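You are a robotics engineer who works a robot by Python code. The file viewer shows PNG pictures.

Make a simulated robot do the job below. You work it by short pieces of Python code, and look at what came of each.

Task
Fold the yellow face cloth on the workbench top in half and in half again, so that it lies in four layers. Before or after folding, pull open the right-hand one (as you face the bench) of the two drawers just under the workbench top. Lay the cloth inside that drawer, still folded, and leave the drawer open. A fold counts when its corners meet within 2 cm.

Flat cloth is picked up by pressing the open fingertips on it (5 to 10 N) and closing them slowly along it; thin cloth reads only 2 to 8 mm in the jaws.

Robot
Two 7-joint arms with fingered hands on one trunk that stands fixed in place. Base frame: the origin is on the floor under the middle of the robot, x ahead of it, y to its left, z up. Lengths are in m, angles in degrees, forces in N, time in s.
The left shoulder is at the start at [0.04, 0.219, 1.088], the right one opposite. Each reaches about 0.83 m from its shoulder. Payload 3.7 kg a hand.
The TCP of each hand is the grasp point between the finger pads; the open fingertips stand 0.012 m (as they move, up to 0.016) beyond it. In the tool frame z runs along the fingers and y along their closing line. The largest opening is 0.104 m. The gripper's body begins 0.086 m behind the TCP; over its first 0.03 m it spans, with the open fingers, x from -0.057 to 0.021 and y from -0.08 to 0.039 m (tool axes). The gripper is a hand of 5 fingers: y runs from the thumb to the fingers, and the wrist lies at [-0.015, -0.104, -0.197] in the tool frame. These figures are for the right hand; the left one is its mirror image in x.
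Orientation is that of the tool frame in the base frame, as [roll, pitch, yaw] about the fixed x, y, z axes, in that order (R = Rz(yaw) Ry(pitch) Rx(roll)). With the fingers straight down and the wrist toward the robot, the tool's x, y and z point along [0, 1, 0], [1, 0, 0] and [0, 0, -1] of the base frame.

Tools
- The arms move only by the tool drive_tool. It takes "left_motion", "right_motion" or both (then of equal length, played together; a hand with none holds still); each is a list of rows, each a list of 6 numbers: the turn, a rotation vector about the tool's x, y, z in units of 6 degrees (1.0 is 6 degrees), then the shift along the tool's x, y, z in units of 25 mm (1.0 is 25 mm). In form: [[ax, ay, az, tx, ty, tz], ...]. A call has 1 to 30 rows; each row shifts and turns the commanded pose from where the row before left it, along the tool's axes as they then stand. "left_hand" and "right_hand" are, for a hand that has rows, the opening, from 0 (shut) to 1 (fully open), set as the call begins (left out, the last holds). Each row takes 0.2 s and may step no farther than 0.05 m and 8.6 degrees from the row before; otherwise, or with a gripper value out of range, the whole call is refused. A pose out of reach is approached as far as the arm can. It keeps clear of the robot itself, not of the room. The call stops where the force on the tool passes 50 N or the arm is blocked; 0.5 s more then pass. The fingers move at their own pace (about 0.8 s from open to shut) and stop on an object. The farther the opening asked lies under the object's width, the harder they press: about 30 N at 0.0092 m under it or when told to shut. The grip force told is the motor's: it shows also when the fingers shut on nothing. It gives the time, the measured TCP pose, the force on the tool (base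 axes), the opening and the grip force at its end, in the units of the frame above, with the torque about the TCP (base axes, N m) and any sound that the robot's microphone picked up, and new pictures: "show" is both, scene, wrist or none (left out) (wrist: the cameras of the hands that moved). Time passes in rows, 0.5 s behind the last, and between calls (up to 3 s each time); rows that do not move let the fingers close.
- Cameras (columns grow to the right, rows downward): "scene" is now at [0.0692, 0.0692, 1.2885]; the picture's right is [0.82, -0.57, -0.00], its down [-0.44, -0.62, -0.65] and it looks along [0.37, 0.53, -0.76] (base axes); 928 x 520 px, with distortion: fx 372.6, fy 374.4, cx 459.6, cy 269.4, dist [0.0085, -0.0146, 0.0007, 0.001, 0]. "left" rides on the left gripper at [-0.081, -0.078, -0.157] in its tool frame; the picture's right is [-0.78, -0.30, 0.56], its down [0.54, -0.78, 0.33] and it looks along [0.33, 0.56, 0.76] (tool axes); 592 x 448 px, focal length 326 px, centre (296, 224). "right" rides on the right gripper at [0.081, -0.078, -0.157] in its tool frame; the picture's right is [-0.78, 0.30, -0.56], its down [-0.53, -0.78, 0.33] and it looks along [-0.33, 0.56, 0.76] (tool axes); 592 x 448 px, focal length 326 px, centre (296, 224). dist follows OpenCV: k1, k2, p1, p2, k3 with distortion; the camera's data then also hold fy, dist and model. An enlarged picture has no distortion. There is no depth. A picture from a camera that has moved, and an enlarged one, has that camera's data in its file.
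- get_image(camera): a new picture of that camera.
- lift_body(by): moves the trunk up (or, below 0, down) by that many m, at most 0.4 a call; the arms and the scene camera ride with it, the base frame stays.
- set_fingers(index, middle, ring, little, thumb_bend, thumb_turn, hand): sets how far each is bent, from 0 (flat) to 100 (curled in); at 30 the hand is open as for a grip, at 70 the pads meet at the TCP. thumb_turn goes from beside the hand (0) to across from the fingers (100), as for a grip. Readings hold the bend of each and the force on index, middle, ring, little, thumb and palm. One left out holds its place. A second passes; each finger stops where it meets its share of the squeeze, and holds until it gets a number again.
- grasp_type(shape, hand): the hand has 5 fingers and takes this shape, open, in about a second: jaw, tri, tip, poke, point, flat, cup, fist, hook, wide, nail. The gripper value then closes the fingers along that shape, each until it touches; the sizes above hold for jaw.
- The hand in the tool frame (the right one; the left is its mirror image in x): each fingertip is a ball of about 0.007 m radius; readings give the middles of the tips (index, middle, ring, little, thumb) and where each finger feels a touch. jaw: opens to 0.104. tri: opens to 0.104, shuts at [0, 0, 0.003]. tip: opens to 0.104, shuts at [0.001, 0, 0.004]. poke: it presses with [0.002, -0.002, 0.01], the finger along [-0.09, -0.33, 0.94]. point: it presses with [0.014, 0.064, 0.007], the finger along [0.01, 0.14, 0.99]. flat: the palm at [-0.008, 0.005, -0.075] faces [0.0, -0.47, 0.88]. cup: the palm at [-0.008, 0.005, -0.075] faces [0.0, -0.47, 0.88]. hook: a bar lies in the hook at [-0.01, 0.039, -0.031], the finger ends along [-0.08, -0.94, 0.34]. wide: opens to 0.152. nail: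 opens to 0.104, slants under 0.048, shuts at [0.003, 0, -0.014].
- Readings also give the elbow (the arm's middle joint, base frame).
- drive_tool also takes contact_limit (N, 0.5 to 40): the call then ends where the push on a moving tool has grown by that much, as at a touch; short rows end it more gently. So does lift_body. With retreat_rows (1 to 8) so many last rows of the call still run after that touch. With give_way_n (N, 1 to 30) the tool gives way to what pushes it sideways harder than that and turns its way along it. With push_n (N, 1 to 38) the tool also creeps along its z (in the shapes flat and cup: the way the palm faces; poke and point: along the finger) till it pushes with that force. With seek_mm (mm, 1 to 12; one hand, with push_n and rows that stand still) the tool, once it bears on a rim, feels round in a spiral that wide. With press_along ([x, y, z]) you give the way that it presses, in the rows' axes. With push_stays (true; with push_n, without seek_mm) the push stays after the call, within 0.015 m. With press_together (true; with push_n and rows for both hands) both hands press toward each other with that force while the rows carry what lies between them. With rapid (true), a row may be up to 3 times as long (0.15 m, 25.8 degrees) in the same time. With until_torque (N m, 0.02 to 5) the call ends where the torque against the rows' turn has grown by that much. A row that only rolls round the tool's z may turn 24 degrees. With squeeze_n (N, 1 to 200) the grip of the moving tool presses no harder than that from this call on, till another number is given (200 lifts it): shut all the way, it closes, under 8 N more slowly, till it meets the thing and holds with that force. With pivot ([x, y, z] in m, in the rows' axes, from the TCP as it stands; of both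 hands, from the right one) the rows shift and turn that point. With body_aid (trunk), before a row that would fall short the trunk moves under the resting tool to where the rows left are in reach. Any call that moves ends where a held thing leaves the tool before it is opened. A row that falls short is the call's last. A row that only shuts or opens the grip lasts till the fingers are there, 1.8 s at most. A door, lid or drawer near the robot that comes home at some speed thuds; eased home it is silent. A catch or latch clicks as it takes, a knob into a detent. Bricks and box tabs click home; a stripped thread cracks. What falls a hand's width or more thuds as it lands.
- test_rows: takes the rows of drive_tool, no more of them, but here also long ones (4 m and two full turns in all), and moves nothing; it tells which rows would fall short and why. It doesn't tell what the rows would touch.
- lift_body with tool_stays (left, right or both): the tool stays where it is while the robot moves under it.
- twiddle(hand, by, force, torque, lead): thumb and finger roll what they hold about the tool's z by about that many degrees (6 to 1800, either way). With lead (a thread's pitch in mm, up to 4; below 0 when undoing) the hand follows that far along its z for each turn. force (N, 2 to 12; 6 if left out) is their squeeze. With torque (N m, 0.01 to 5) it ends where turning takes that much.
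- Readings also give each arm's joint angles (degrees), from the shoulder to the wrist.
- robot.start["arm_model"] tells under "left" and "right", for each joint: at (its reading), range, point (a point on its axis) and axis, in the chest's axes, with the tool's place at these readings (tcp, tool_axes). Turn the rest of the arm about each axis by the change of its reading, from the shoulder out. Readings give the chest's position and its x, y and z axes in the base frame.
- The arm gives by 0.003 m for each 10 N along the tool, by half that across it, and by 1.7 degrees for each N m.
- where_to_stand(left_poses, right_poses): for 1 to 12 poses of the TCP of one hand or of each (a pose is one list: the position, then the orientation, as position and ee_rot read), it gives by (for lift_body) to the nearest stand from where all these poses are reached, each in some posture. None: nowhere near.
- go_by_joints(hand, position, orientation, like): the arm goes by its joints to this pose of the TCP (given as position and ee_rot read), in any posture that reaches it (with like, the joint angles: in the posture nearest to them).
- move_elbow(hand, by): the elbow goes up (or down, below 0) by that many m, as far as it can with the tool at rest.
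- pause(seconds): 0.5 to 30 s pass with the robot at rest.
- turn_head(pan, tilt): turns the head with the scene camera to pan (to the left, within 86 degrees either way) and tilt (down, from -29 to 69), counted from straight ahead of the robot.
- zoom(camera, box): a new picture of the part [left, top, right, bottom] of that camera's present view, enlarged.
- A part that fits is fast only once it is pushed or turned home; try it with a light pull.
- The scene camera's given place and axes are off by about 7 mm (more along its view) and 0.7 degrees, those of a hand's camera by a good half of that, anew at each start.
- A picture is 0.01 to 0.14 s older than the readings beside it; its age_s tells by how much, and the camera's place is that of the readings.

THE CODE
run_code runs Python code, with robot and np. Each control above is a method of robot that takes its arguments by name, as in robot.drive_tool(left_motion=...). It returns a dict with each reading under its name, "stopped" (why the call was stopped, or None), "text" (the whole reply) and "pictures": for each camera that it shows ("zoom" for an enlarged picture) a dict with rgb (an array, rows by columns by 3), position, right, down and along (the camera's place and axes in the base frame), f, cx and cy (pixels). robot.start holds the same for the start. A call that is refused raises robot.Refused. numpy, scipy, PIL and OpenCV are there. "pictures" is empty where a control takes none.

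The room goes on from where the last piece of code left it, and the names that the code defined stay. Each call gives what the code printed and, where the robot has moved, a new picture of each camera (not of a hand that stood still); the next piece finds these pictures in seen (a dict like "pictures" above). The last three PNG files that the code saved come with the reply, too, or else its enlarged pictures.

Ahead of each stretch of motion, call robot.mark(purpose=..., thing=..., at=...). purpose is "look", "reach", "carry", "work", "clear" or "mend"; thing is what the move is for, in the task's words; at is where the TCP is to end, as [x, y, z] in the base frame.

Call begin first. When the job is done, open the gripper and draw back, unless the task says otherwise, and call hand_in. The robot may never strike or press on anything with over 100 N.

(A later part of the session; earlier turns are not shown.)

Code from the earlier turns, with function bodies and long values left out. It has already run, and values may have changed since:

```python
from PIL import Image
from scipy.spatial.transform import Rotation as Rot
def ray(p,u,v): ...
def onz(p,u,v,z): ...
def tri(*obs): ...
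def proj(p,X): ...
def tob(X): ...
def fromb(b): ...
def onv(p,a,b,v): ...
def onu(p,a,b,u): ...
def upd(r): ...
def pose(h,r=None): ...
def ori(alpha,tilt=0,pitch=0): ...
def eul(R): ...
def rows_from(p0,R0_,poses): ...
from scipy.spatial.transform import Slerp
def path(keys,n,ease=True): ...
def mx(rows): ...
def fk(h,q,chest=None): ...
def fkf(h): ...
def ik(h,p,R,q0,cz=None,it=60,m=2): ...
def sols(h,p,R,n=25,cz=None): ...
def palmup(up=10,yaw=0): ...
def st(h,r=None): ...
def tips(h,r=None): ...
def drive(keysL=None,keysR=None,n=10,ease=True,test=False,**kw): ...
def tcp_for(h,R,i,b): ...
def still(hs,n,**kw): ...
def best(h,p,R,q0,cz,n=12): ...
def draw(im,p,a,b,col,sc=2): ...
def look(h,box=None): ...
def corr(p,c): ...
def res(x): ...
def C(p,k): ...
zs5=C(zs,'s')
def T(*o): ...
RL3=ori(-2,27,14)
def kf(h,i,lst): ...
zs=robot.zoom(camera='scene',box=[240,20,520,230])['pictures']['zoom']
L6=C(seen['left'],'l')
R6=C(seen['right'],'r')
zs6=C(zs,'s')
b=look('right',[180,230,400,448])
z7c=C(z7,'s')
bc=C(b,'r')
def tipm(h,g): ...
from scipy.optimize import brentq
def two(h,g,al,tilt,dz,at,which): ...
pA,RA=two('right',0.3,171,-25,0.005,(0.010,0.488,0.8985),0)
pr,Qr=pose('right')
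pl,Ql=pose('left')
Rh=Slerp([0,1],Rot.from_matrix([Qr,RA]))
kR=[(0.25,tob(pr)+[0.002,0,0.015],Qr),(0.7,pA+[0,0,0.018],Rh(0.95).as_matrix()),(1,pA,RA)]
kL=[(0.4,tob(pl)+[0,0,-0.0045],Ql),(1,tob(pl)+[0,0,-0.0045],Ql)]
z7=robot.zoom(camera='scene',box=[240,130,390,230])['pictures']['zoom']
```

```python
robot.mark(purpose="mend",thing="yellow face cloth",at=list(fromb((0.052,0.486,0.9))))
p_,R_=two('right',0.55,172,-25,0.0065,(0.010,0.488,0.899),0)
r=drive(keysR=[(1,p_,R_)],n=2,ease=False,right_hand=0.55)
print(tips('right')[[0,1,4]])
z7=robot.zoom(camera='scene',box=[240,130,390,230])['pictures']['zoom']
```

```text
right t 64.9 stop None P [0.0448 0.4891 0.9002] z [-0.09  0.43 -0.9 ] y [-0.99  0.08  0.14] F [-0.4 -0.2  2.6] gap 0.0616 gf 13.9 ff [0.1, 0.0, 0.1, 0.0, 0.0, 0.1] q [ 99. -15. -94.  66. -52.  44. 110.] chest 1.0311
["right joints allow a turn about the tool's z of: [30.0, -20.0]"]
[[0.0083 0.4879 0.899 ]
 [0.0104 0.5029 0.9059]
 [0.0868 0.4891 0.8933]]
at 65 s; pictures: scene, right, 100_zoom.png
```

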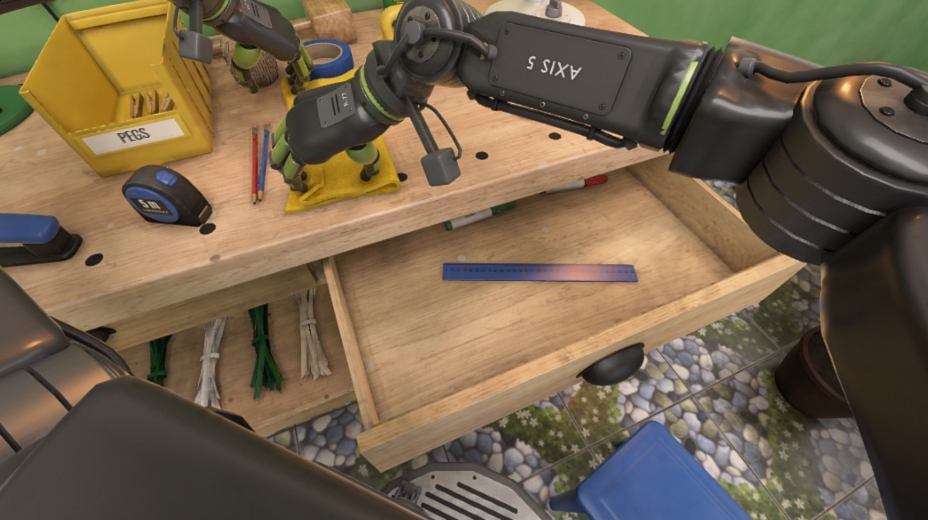

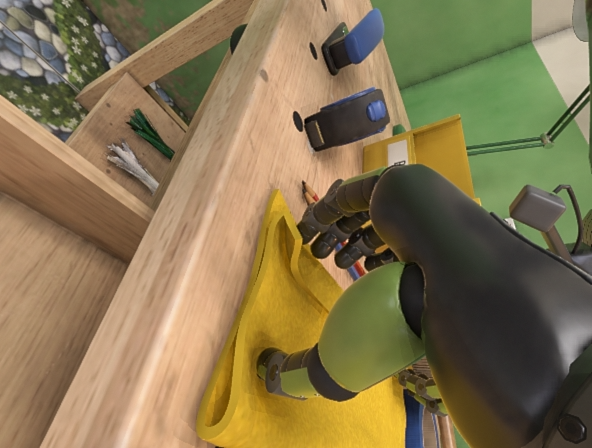

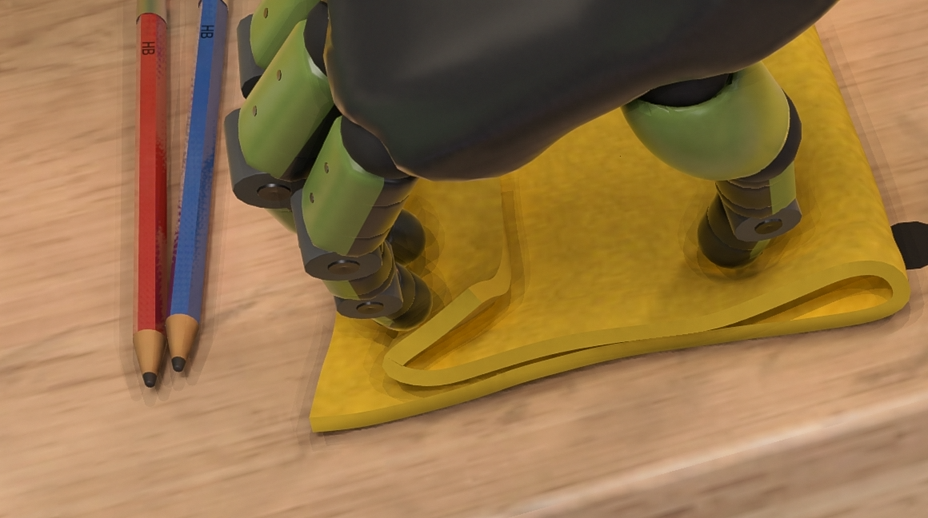

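```python
p_,R_=two('right',0.85,174,-25,0.0055,(0.009,0.488,0.8982),0)
robot.mark(purpose="mend",thing="yellow face cloth",at=list(fromb(p_)))
r=drive(keysR=[(1,p_,R_)],n=3,ease=False,right_hand=0.85)
print(tips('right')[[0,1,4]])
z7=robot.zoom(camera='scene',box=[250,50,450,230])['pictures']['zoom']
l=robot.get_image(camera='left')
Image.fromarray(l['pictures']['left']['rgb']).save('l.png');Image.fromarray(z7['rgb']).save('z.png')
```

```text
right t 66.0 stop None P [0.0604 0.4889 0.8979] z [-0.06  0.43 -0.9 ] y [-0.99  0.06  0.09] F [-1.1  0.1  2. ] gap 0.0905 gf 0.1 ff [0.0, 0.1, 0.0, 0.1, 0.0, 0.0] q [ 99. -14. -94.  65. -52.  46. 108.] chest 1.0311
["right joints allow a turn about the tool's z of: [40.0, -20.0]"]
[[0.007  0.4883 0.8959]
 [0.0104 0.5032 0.9033]
 [0.1204 0.4871 0.8913]]
at 66 s; pictures: scene, right, l.png, z.png
```

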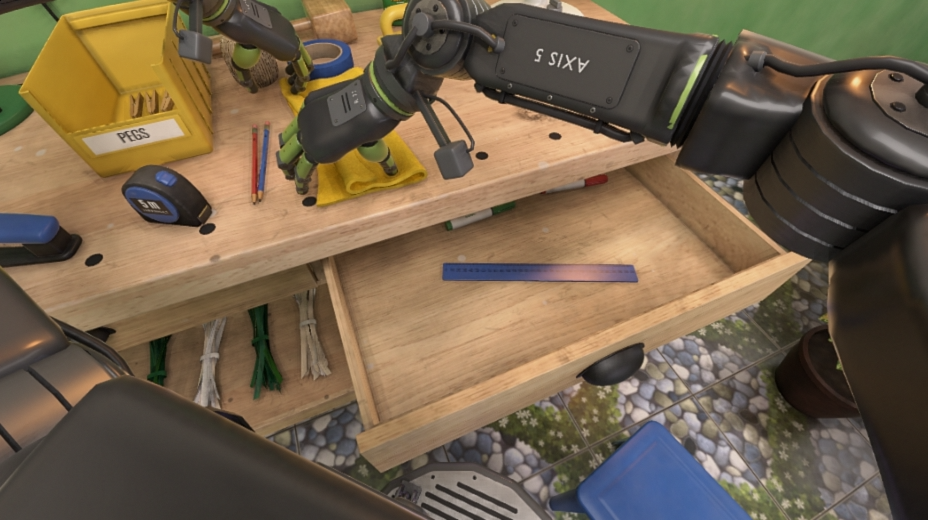

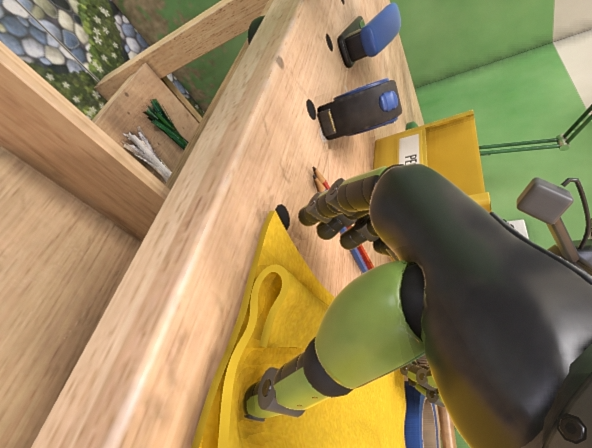

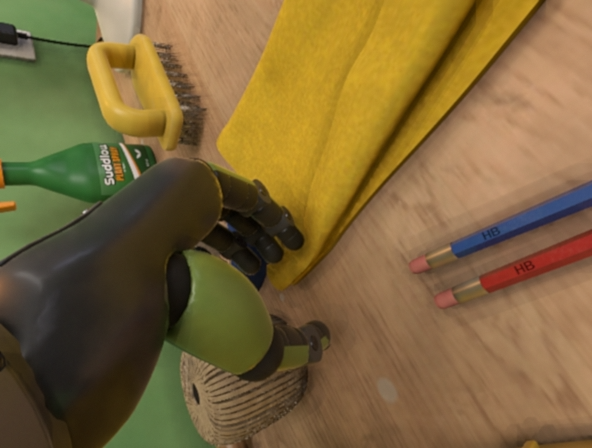

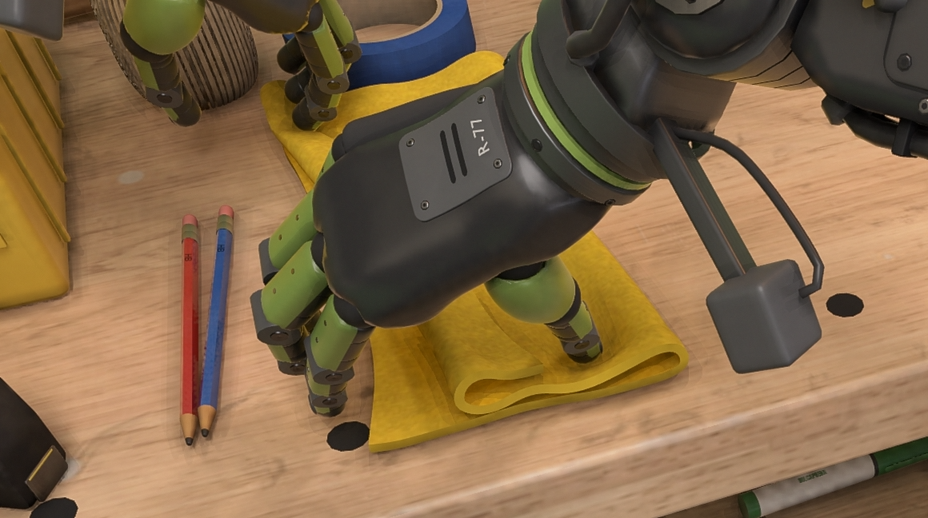

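```python
kL=kf('left',0,[(0.3,(0.027,0.731,0.8995),RL3),(0.8,(0.006,0.731,0.8995),RL3),(1,(0.0,0.728,0.912),RL3)])
robot.mark(purpose="mend",thing="yellow face cloth",at=list(fromb(kL[-1][1])))
r=drive(keysL=kL,n=6,ease=False)
z7=robot.zoom(camera='scene',box=[250,50,450,230])['pictures']['zoom']
```

```text
left t 67.8 stop None P [-0.0269  0.7282  0.9238] z [-0.23  0.45 -0.86] y [ 0.97  0.08 -0.22] F [-0.8  0.6  0.7] gap 0.0446 gf 0.0 ff [0.0, 0.0, 0.0, 0.0, 0.1, 0.0] q [-22. 112.  17.  87. 108. -51. -48.] chest 1.031
["left joints allow a turn about the tool's z of: [130.0, -200.0]"]
at 68 s; pictures: scene, left, 107_zoom.png
```

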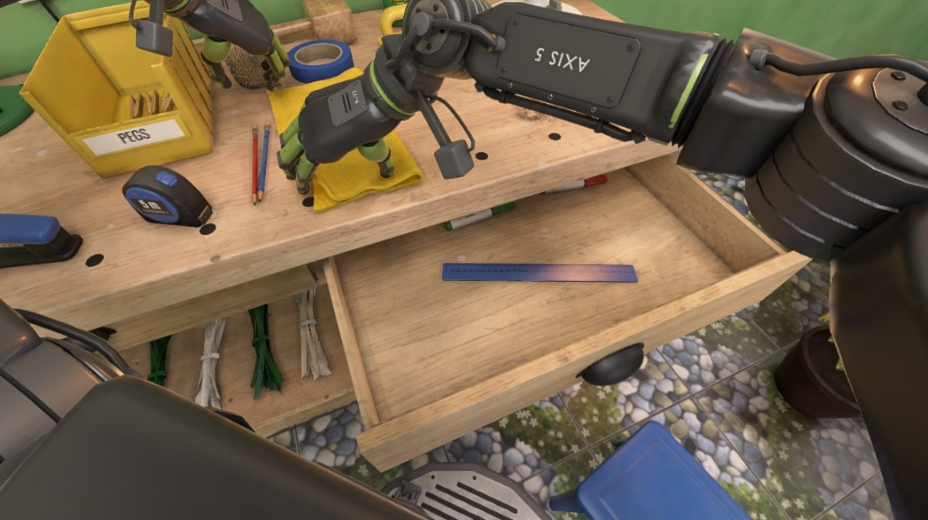

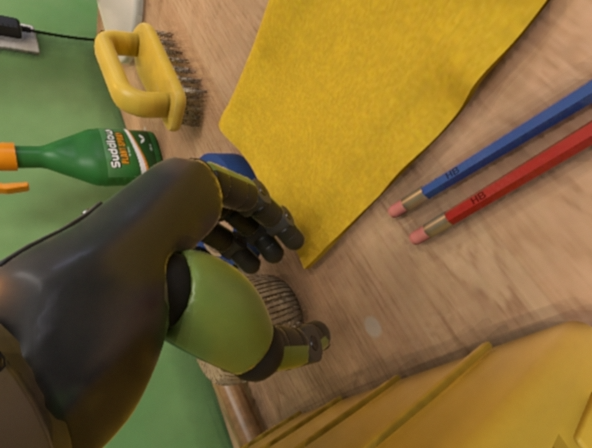

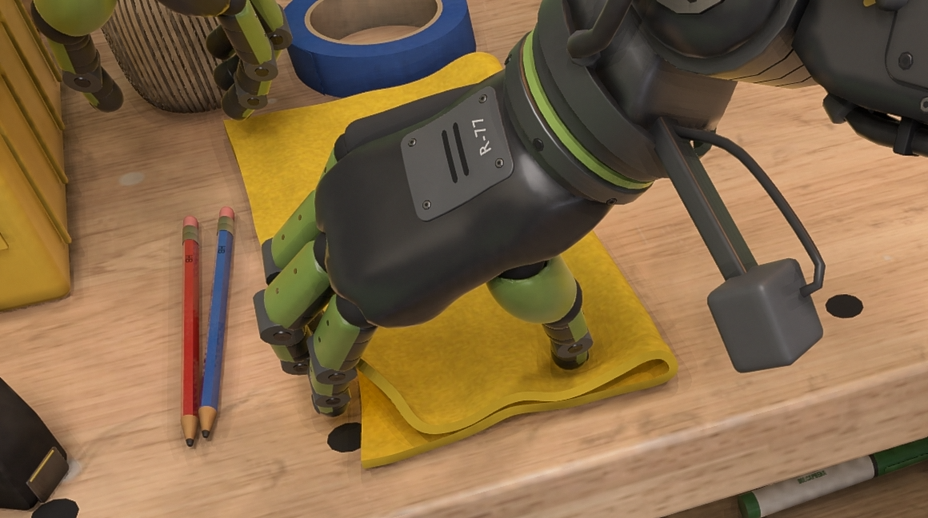

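```python
pr,Qr=pose('right');b0=tob(pr);print(tips('right'))
kR=[(0.25,b0+[-0.008,0,0.022],Qr),(0.5,b0+[0.0,-0.01,0.065],Qr),(1,(0.17,0.40,0.99),ori(165,-22,0))]
robot.mark(purpose="clear",thing="yellow face cloth",at=list(fromb(kR[-1][1])))
r=drive(keysR=kR,n=10)
zs=robot.zoom(camera='scene',box=[240,40,480,230])['pictures']['zoom']
lz=robot.zoom(camera='left',box=[200,0,592,300])['pictures']['zoom']
```

```text
[[0.0085 0.4884 0.8966]
 [0.012  0.5033 0.9041]
 [0.0128 0.5169 0.9154]
 [0.0149 0.5234 0.9362]
 [0.1137 0.4863 0.8917]]
right t 70.3 stop None P [0.1686 0.3997 0.9883] z [ 0.09  0.36 -0.93] y [-0.97  0.26  0.01] F [-0.6 -0.1  0. ] gap 0.0922 gf 0.0 ff [0.0, 0.0, 0.1, 0.1, 0.1, 0.0] q [115.   8. -94.  88. -52.  50. 126.] chest 1.0314
["right joints allow a turn about the tool's z of: [70.0, -80.0]"]
at 70 s; pictures: scene, right, 110_zoom.png, 111_zoom.png
```

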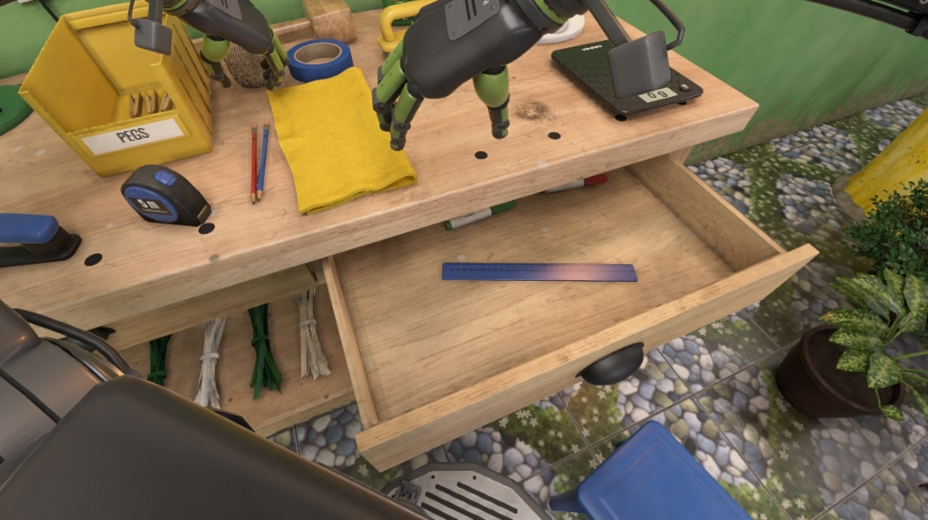

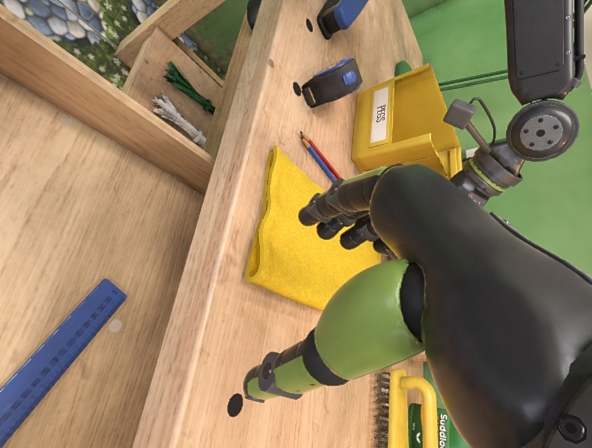

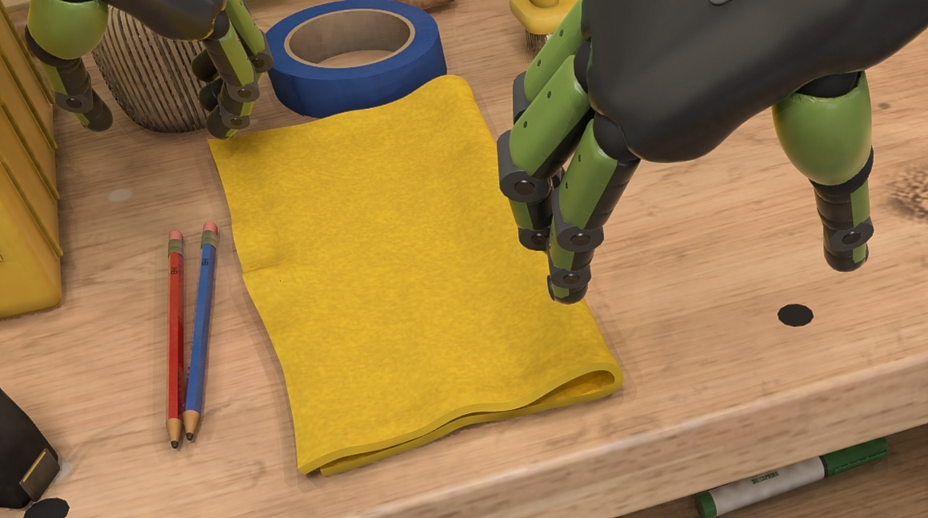

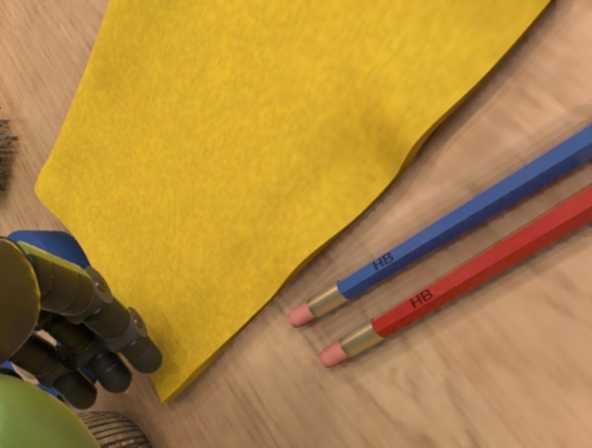

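```python
zs8=C(zs,'s');lz8=C(lz,'l');R8=C(seen['right'],'r')
print('top FL',T((zs8,208,140),(lz8,163,402)),tob(onz(zs8,208,140,0.885)))
print('far fold',T((zs8,458,76),(lz8,35,188)),tob(onz(zs8,470,88,0.892)))
print('top NL',tob(onz(zs8,298,467,0.887)),tob(onz(R8,277,146,0.887)),'bot NL',tob(onz(zs8,322,470,0.884)),'near fold',T((zs8,622,380),(R8,247,277)))
print('left edge',[tob(onz(zs8,*q,0.886))[:2] for q in ((228,200),(242,272),(262,320),(284,375),(296,430))])
print('far edge',[tob(onz(zs8,*q,0.888))[:2] for q in ((270,130),(330,116),(385,104))])
rz=robot.zoom(camera='right',box=[220,120,340,300])['pictures']['zoom']
z9=robot.zoom(camera='scene',box=[280,150,430,230])['pictures']['zoom']
```

```text
top FL (array([-0.0089,  0.7527,  0.8926]), [0.0009, 0.0009]) [-0.0108  0.7669  0.885 ]
far fold (array([0.1442, 0.761 , 0.8976]), [0.0003, 0.0003]) [0.149  0.7541 0.892 ]
top NL [-0.0031  0.4617  0.887 ] [-0.0018  0.4609  0.887 ] bot NL [0.006  0.4591 0.884 ] near fold (array([0.1465, 0.4538, 0.8924]), [0.0009, 0.0009])
left edge [array([-0.0071,  0.6934]), array([-0.0082,  0.6205]), array([-0.0039,  0.5753]), array([0.0001, 0.5283]), array([-0.0005,  0.4873])]
far edge [array([0.0256, 0.7583]), array([0.062 , 0.7612]), array([0.0962, 0.7629])]
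at 70 s; pictures: 113_zoom.png, 114_zoom.png
```

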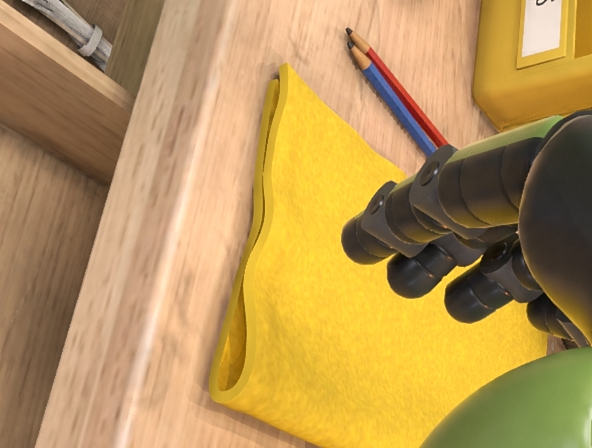

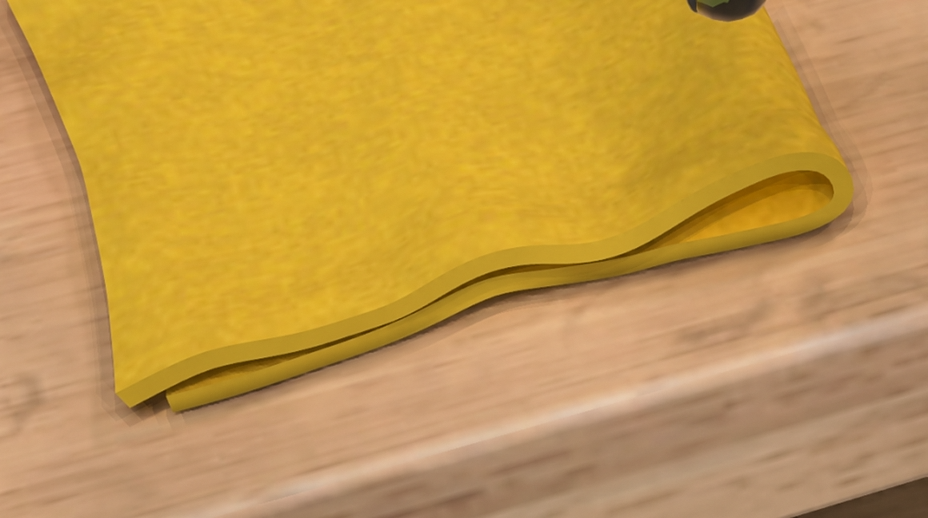

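```python
pA,RA=two('left',1.0,-6,27,0.0048,(-0.023,0.741,0.887),1)
print(pA,pA+tob(RA@tipm('left',1.0)[0]))
robot.mark(purpose="mend",thing="yellow face cloth",at=list(fromb(pA)))
r=drive(keysL=[(1,pA+[-0.005,0,0.03],RA)],n=4)
r=drive(keysL=[(0.4,pA+[0,0,0.025],RA),(1,pA,RA)],n=6,left_hand=1.0)
print(tips('left'))
zs=robot.zoom(camera='scene',box=[240,30,400,150])['pictures']['zoom']
```

```text
[0.0348 0.7319 0.8929] [0.0919 0.7197 0.8918]
left t 71.6 stop None P [0.029  0.7319 0.9242] z [ 0.13  0.45 -0.88] y [ 0.99 -0.14  0.07] F [-1.1 -0.4  0.6] gap 0.0446 gf 0.1 ff [0.0, 0.0, 0.0, 0.1, 0.0, 0.1] q [-35. 107.  32.  80. 130. -45. -73.] chest 1.0314
["left joints allow a turn about the tool's z of: [120.0, -30.0]"]
left t 73.2 stop None P [0.0361 0.7313 0.8942] z [ 0.14  0.43 -0.89] y [ 0.99 -0.15  0.08] F [-0.4 -0.8  2.1] gap 0.1039 gf 0.1 ff [0.1, 0.0, 0.0, 0.0, 0.5, 0.0] q [-41. 107.  33.  80. 133. -42. -76.] chest 1.0314
["left joints allow a turn about the tool's z of: [120.0, -20.0]"]
[[ 0.0944  0.7183  0.8932]
 [ 0.0959  0.7338  0.9008]
 [ 0.0977  0.7467  0.9114]
 [ 0.0941  0.753   0.9353]
 [-0.0226  0.7404  0.8888]]
at 73 s; pictures: scene, right, left, 117_zoom.png
```

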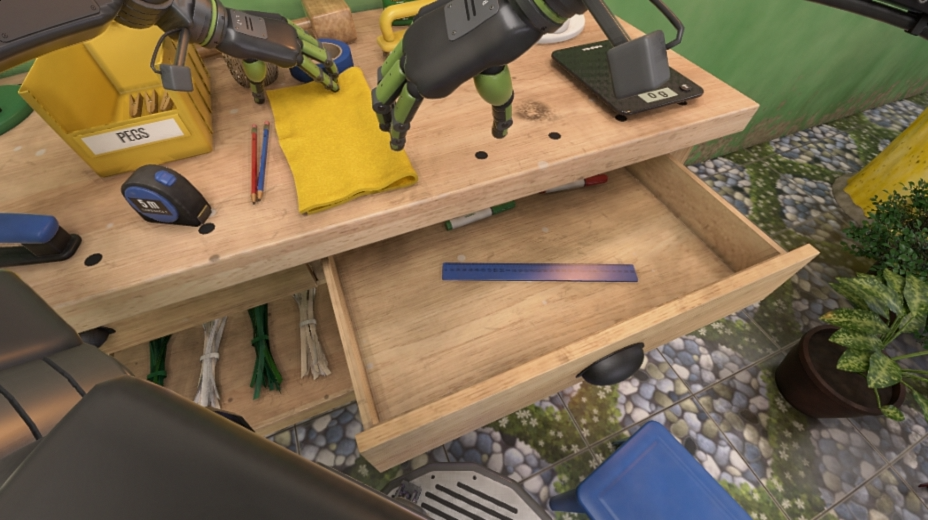

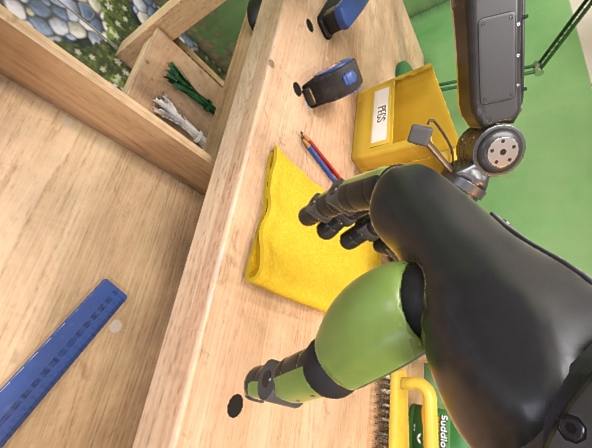

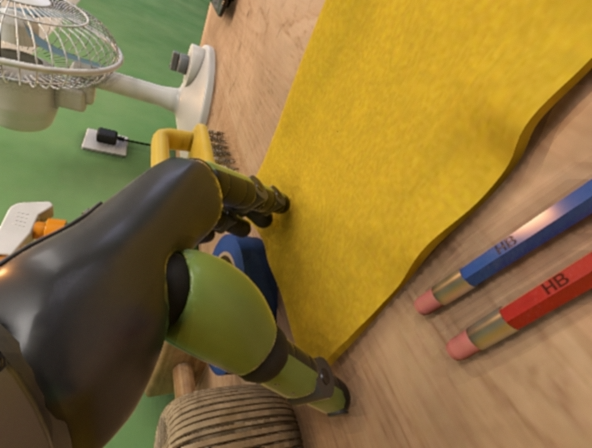

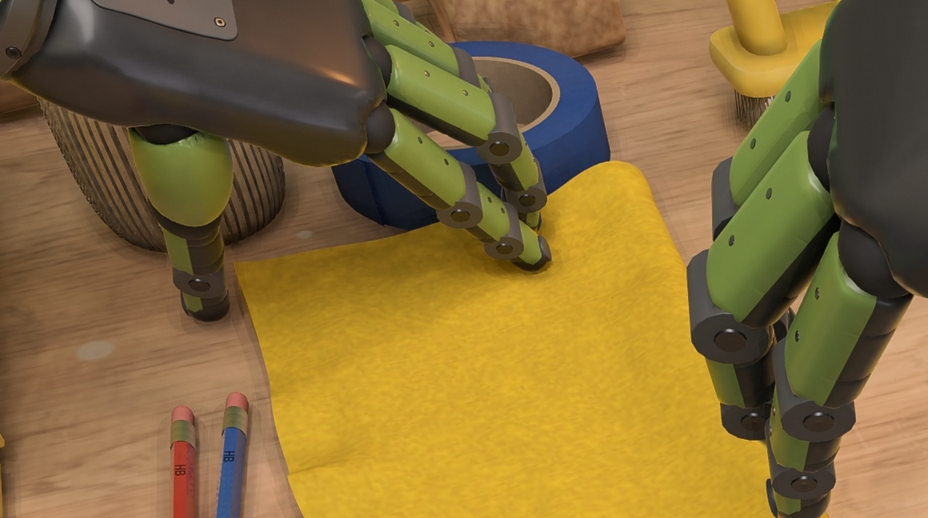

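```python
pB,RB=two('left',0.77,-6,27,0.0038,(0.0944,0.7185,0.8915),0)
robot.mark(purpose="mend",thing="yellow face cloth",at=list(fromb(pB)))
r=drive(keysL=[(1,pB,RB)],n=3,ease=False,left_hand=0.77)
print(tips('left'))
zs=robot.zoom(camera='scene',box=[240,30,400,150])['pictures']['zoom']
```

```text
left t 74.2 stop None P [0.0509 0.7292 0.8944] z [ 0.14  0.44 -0.89] y [ 0.99 -0.14  0.09] F [ 1.5 -0.4  4.7] gap 0.0312 gf 10.0 ff [0.0, 0.0, 0.1, 0.0, 0.1, 0.0] q [-42. 108.  33.  81. 133. -39. -75.] chest 1.0314
["left joints allow a turn about the tool's z of: [120.0, -20.0]"]
[[0.0743 0.7224 0.8898]
 [0.0803 0.7358 0.8993]
 [0.092  0.7488 0.9097]
 [0.0935 0.756  0.928 ]
 [0.048  0.7263 0.8951]]
at 75 s; pictures: scene, left, 120_zoom.png
```

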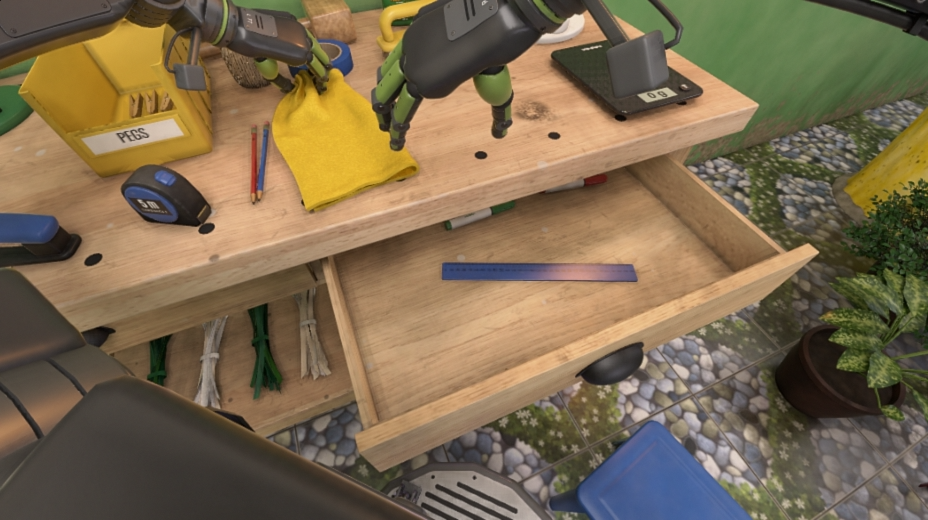

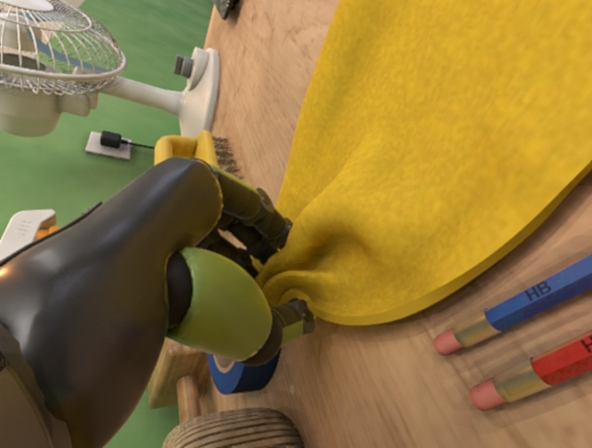

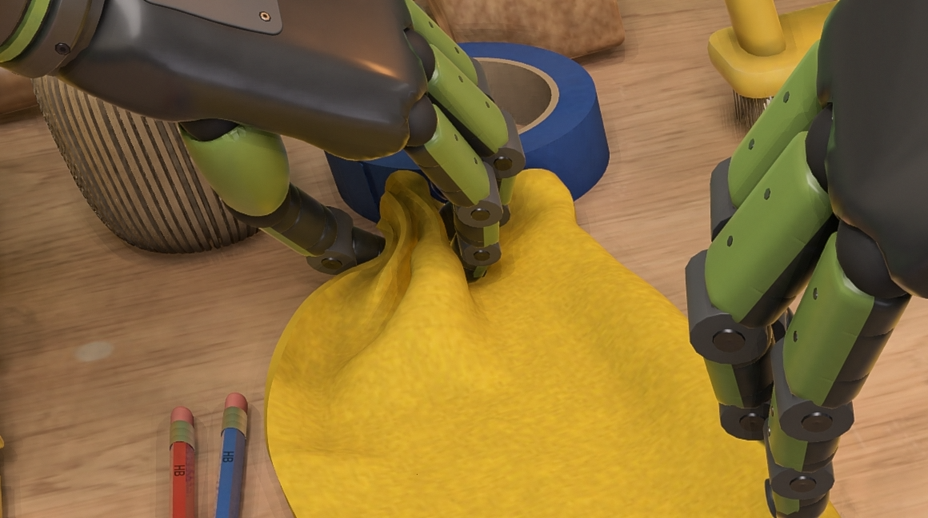

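```python
print(r['text'])
a=look('left',[220,190,400,370])
z9=robot.zoom(camera='scene',box=[275,55,365,115])['pictures']['zoom']
```

```text
t: 74.2
left_position: [0.5516, 0.4796, 0.8944]
left_ee_rot: [174.4, -27.1, 39.2]
left_ft_force: [0.8, -1.3, 4.7]
left_torque: [-0.12, -0.1, 0.01]
left_finger_gap: 0.0312
left_grasp_force: 10.0
left_shape: jaw
left_bend: [57.0, 54.0, 46.0, 46.0, 76.0, 100.0]
left_finger forces: [0.0, 0.0, 0.1, 0.0, 0.1, 0.0]
left_fingertips: [[-0.006, 0.0236, 0.0044], [0.0107, 0.0284, 0.0028], [0.0281, 0.039, 0.001], [0.0429, 0.041, -0.0119], [-0.0025, -0.0024, -0.0023]]
left_joint angles: [-41.5, 108.4, 32.9, 81.1, 133.0, -39.2, -75.0]
left_elbow: [0.1266, 0.5138, 1.104]
right_position: [0.402, 0.1634, 0.988]
right_ee_rot: [179.6, 22.0, -149.9]
right_ft_force: [0.3, 0.2, 1.1]
right_torque: [0.02, 0.0, 0.0]
right_finger_gap: 0.0882
right_grasp_force: 0.1
right_shape: jaw
right_bend: [35.0, 36.0, 36.0, 36.0, 37.0, 98.0]
right_finger forces: [0.0, 0.0, 0.0, 0.0, 0.0, 0.1]
right_fingertips: [[0.0062, 0.0529, 0.0047], [-0.0107, 0.051, 0.0042], [-0.0279, 0.052, -0.0001], [-0.0428, 0.0521, -0.0162], [0.0018, -0.0521, 0.0026]]
right_joint angles: [115.0, 8.0, -93.9, 87.4, -51.9, 50.1, 126.4]
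right_elbow: [0.3284, -0.2452, 1.1621]
left joints allow a turn about the tool's z of: [120.0, -20.0]
trunk travel left (down, up): [-0.269, 0.203]
chest position: [0.0012, 0.0006, 1.0314]
chest axes: [[1.0, -0.0003, -0.001], [0.0003, 1.0, -0.0016], [0.001, 0.0016, 1.0]]
head pan, tilt: [22.0, 53.9]
at 75 s; pictures: 122_zoom.png, 123_zoom.png
```

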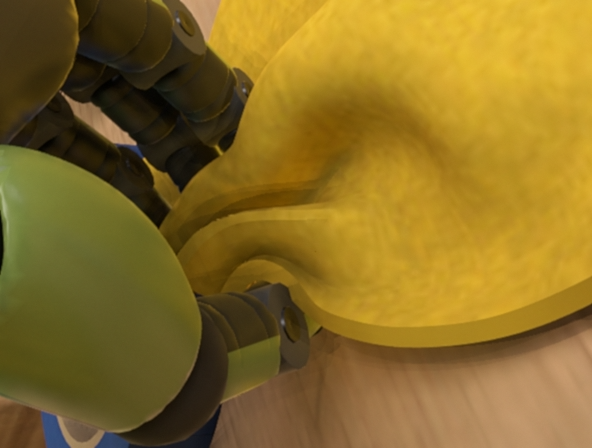

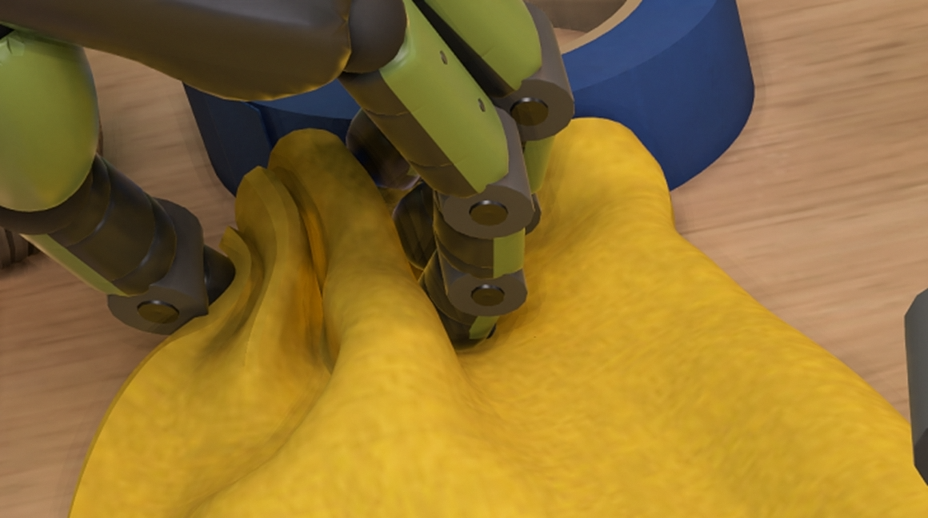

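```python
robot.mark(purpose="mend",thing="yellow face cloth",at=list(fromb(pA+[0.004,0,0.003])))
r=drive(keysL=[(1,pA+[0.004,0,0.003],RA)],n=5,ease=False,left_hand=1.0)
print(tips('left'))
zs=robot.zoom(camera='scene',box=[240,30,400,150])['pictures']['zoom']
a=look('left',[220,190,460,430])
```

```text
left t 76.5 stop None P [0.038  0.7333 0.8926] z [ 0.12  0.44 -0.89] y [ 0.99 -0.14  0.07] F [ 0.1 -0.2  0.4] gap 0.1015 gf 0.0 ff [0.0, 0.1, 0.0, 0.0, 0.0, 0.1] q [-40. 107.  32.  81. 132. -41. -75.] chest 1.0314
["left joints allow a turn about the tool's z of: [120.0, -20.0]"]
[[ 0.0972  0.7198  0.8919]
 [ 0.0989  0.7361  0.8975]
 [ 0.0996  0.7498  0.9093]
 [ 0.0966  0.7548  0.9326]
 [-0.021   0.7425  0.8869]]
at 77 s; pictures: scene, left, 125_zoom.png, 126_zoom.png
```

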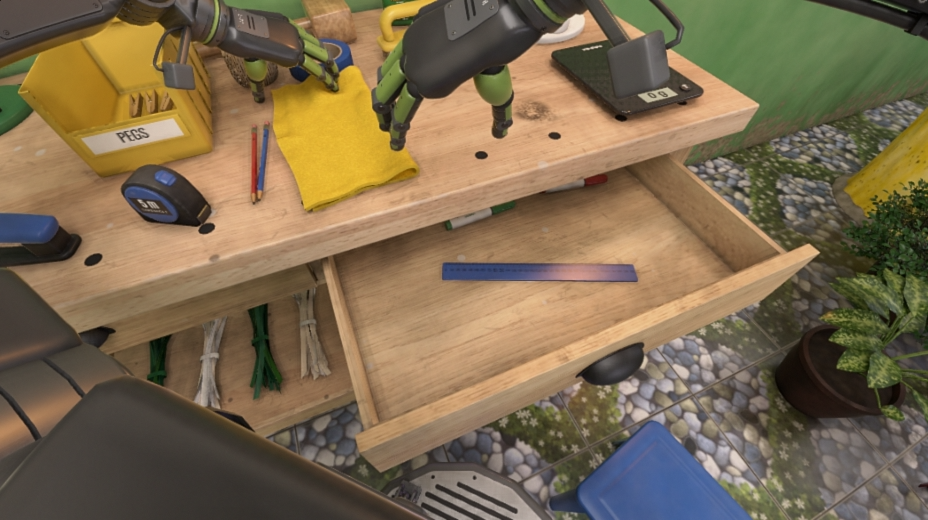

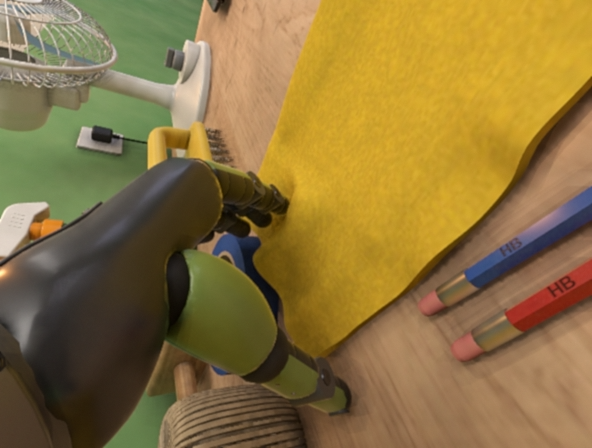

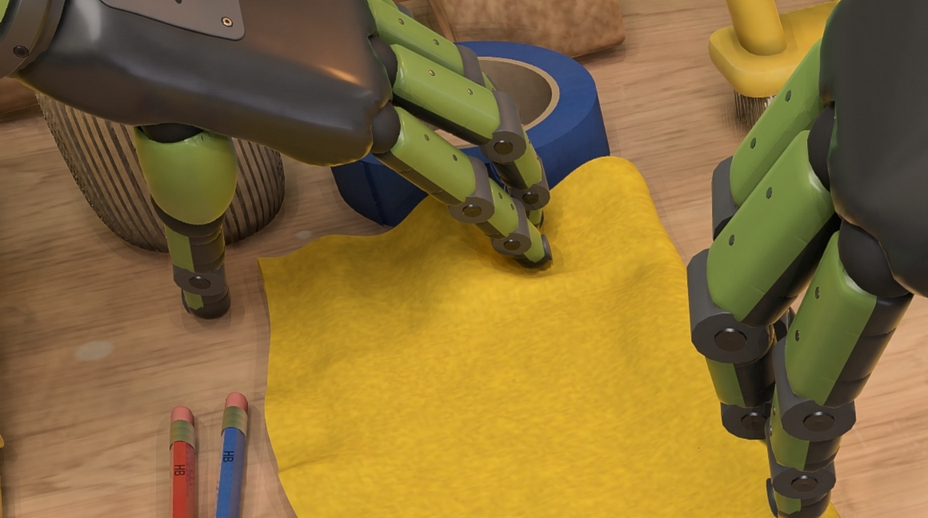

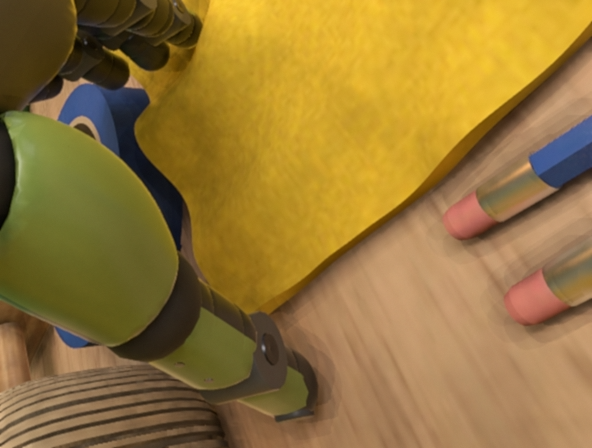

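```python
pl,Ql=pose('left');b0=tob(pl)
pH,RH=two('left',0.42,-2,27,-0.013,(0.006,0.735,0.915),0)
robot.mark(purpose="mend",thing="yellow face cloth",at=list(fromb(pH)))
r=drive(keysL=[(1,b0+[0,0,0.03],Ql)],n=3)
r=drive(keysL=[(1,pH,RH)],n=6,left_hand=0.42)
print(tips('left'))
zs=robot.zoom(camera='scene',box=[240,30,400,150])['pictures']['zoom']
lz=robot.zoom(camera='left',box=[200,0,592,300])['pictures']['zoom']
```

```text
left t 78.7 stop None P [0.0363 0.7332 0.9238] z [ 0.12  0.44 -0.89] y [ 0.99 -0.14  0.06] F [-0.1 -0.9 -0.4] gap 0.1016 gf 0.2 ff [0.0, 0.0, 0.0, 0.0, 0.0, 0.1] q [-37. 109.  32.  79. 131. -45. -73.] chest 1.0314
["left joints allow a turn about the tool's z of: [120.0, -30.0]"]
left t 80.4 stop None P [-0.0199  0.7352  0.9259] z [-0.17  0.45 -0.88] y [ 0.99  0.05 -0.16] F [0.8 0.4 0.5] gap 0.041 gf 0.1 ff [0.0, 0.1, 0.1, 0.0, 0.1, 0.0] q [-22. 112.  18.  84. 113. -49. -53.] chest 1.0311
["left joints allow a turn about the tool's z of: [130.0, -30.0]"]
[[ 0.0079  0.7336  0.9142]
 [ 0.0087  0.7484  0.9226]
 [ 0.0098  0.7618  0.9338]
 [ 0.0147  0.77    0.9507]
 [-0.0479  0.7351  0.9281]]
at 80 s; pictures: scene, left, 130_zoom.png, 131_zoom.png
```

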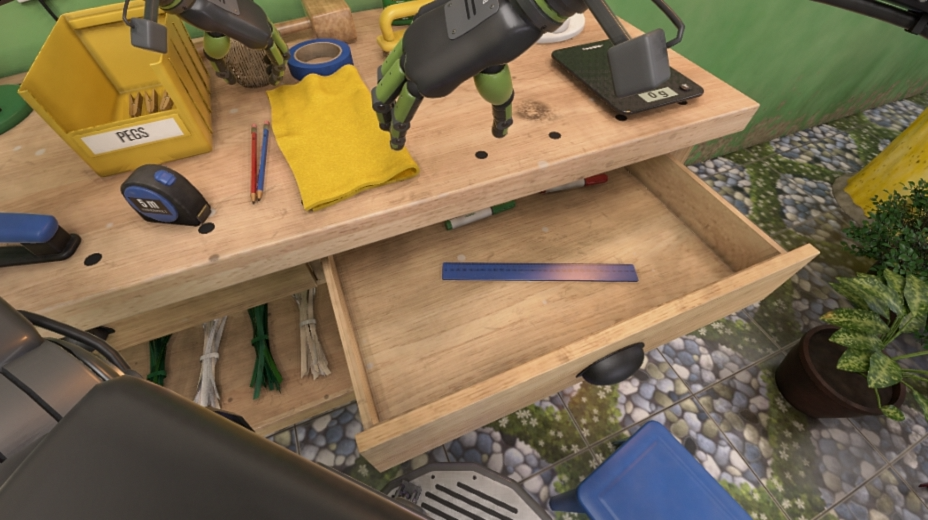

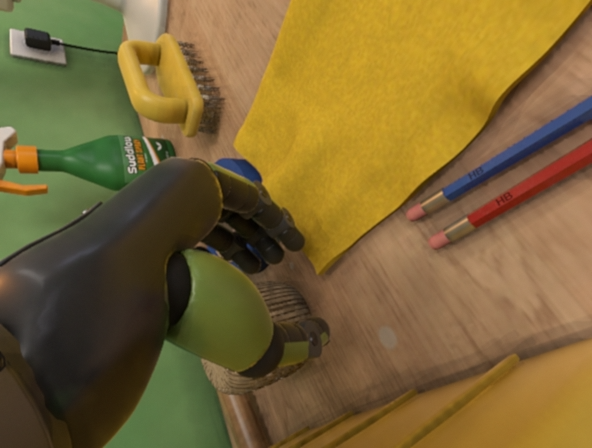

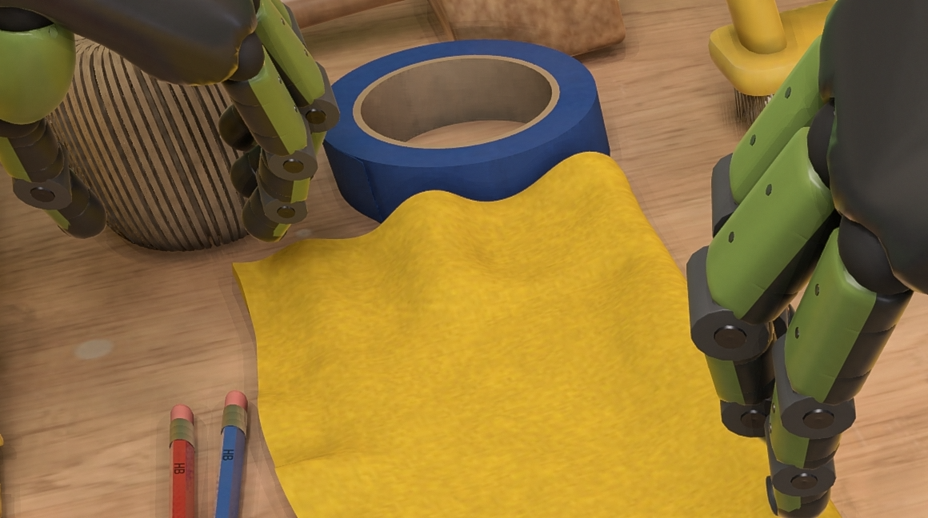

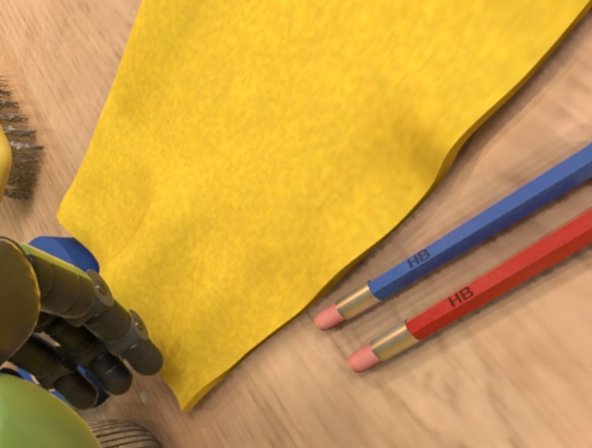

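```python
zs9=C(zs,'s');lz9=C(lz,'l')
print('corner',T((zs9,233,263),(lz9,184,410)),[tob(onz(lz9,*q,0.885))[:2] for q in ((184,410),(225,372),(280,328))],'fold',T((zs9,600,153),(lz9,58,216)))
def tipkey(h,i,b,R): return tcp_for(h,R,i,b)
robot.mark(purpose="mend",thing="yellow face cloth",at=list(fromb(tipkey('left',0,(0.018,0.738,0.8945),RH))))
r=drive(keysL=[(0.4,tipkey('left',0,(0.0,0.738,0.902),RH),RH),(1,tipkey('left',0,(0.0,0.738,0.887),RH),RH)],n=7,ease=False,contact_limit=2.5)
print(tips('left')[0])
zs=robot.zoom(camera='scene',box=[240,30,400,150])['pictures']['zoom']
```

```text
corner (array([-0.0094,  0.751 ,  0.8924]), [0.0, 0.0]) [array([-0.0062,  0.7593]), array([-0.0066,  0.7247]), array([-0.0092,  0.6897])] fold (array([0.1352, 0.7694, 0.8978]), [0.0005, 0.0005])
left t 82.6 stop stopped in row 7 (left hand): the force on the tool changed by as much as was asked; the commanded pose now lies on the row's line, as far along as the tool got P [-0.0291  0.7403  0.902 ] z [-0.17  0.45 -0.87] y [ 0.98  0.05 -0.17] F [0.6 0.4 3. ] gap 0.0411 gf 0.1 ff [0.0, 0.0, 0.0, 0.0, 0.0, 0.0] q [-24. 110.  17.  84. 112. -46. -54.] chest 1.0311
["left joints allow a turn about the tool's z of: [130.0, -20.0]", "stopped in row 7 (left hand): the force on the tool changed by as much as was asked; the commanded pose now lies on the row's line, as far along as the tool got"]
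[-0.0023  0.7383  0.8908]
at 83 s; pictures: scene, left, 134_zoom.png
```

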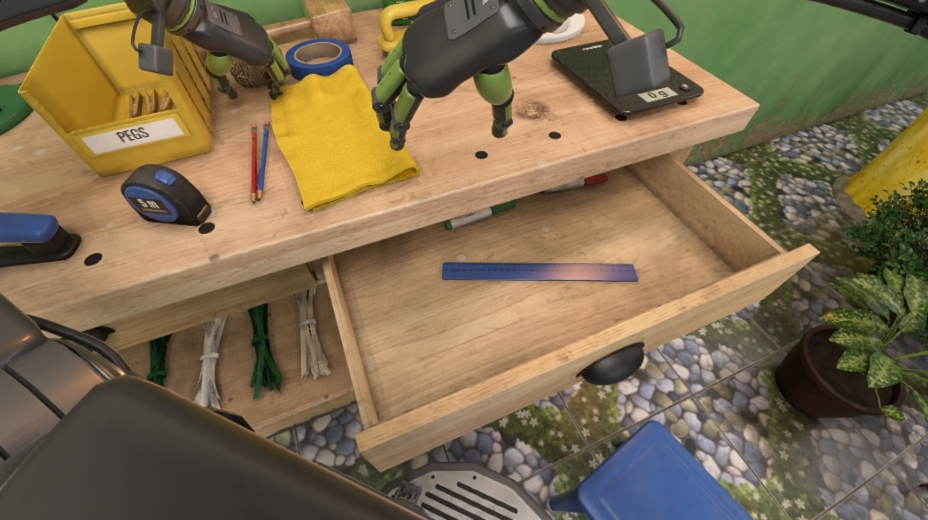

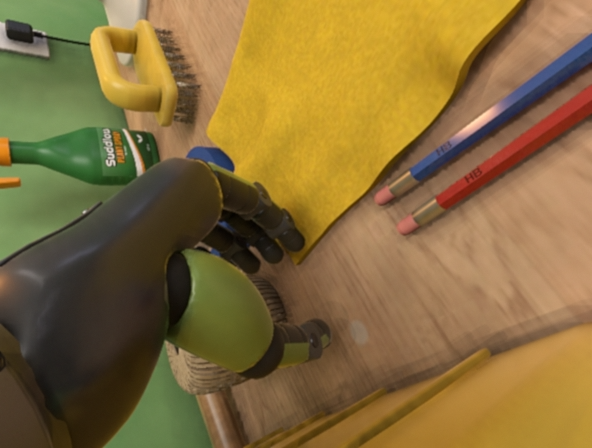

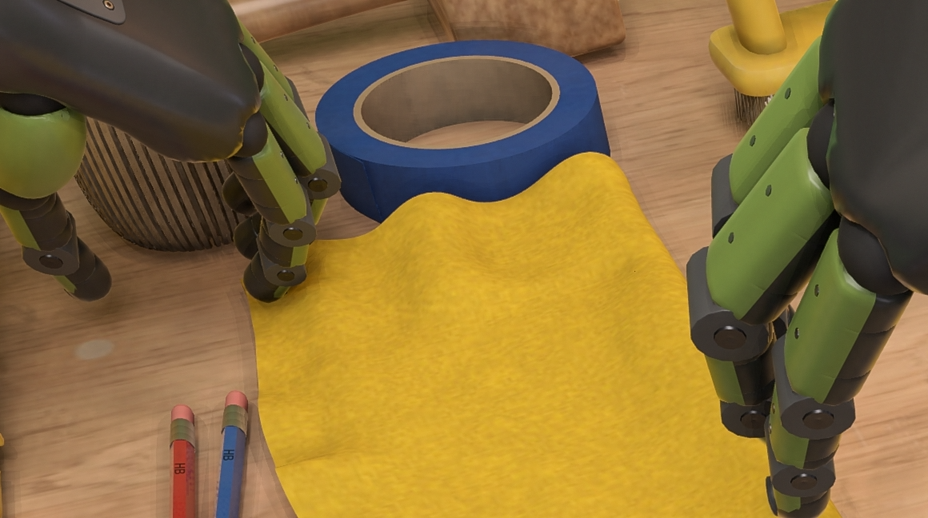

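```python
pl,Ql=pose('left');b0=tob(pl)
r=drive(keysL=[(0.5,b0+[0.011,0,-0.0003],Ql),(1,b0+[0.022,0,0.0015],Ql)],n=5,ease=False)
print(tips('left')[0])
zs=robot.zoom(camera='scene',box=[240,30,400,150])['pictures']['zoom']
lz=robot.zoom(camera='left',box=[200,40,520,300])['pictures']['zoom']
```

```text
left t 84.1 stop None P [-0.0061  0.7402  0.9024] z [-0.17  0.45 -0.87] y [ 0.98  0.06 -0.17] F [0.2 0.1 1.2] gap 0.0423 gf 0.0 ff [0.0, 0.0, 0.1, 0.1, 0.1, 0.1] q [-29. 114.  19.  84. 114. -44. -52.] chest 1.0311
["left joints allow a turn about the tool's z of: [120.0, -20.0]"]
[0.023  0.7377 0.8907]
at 84 s; pictures: scene, left, 137_zoom.png, 138_zoom.png
```

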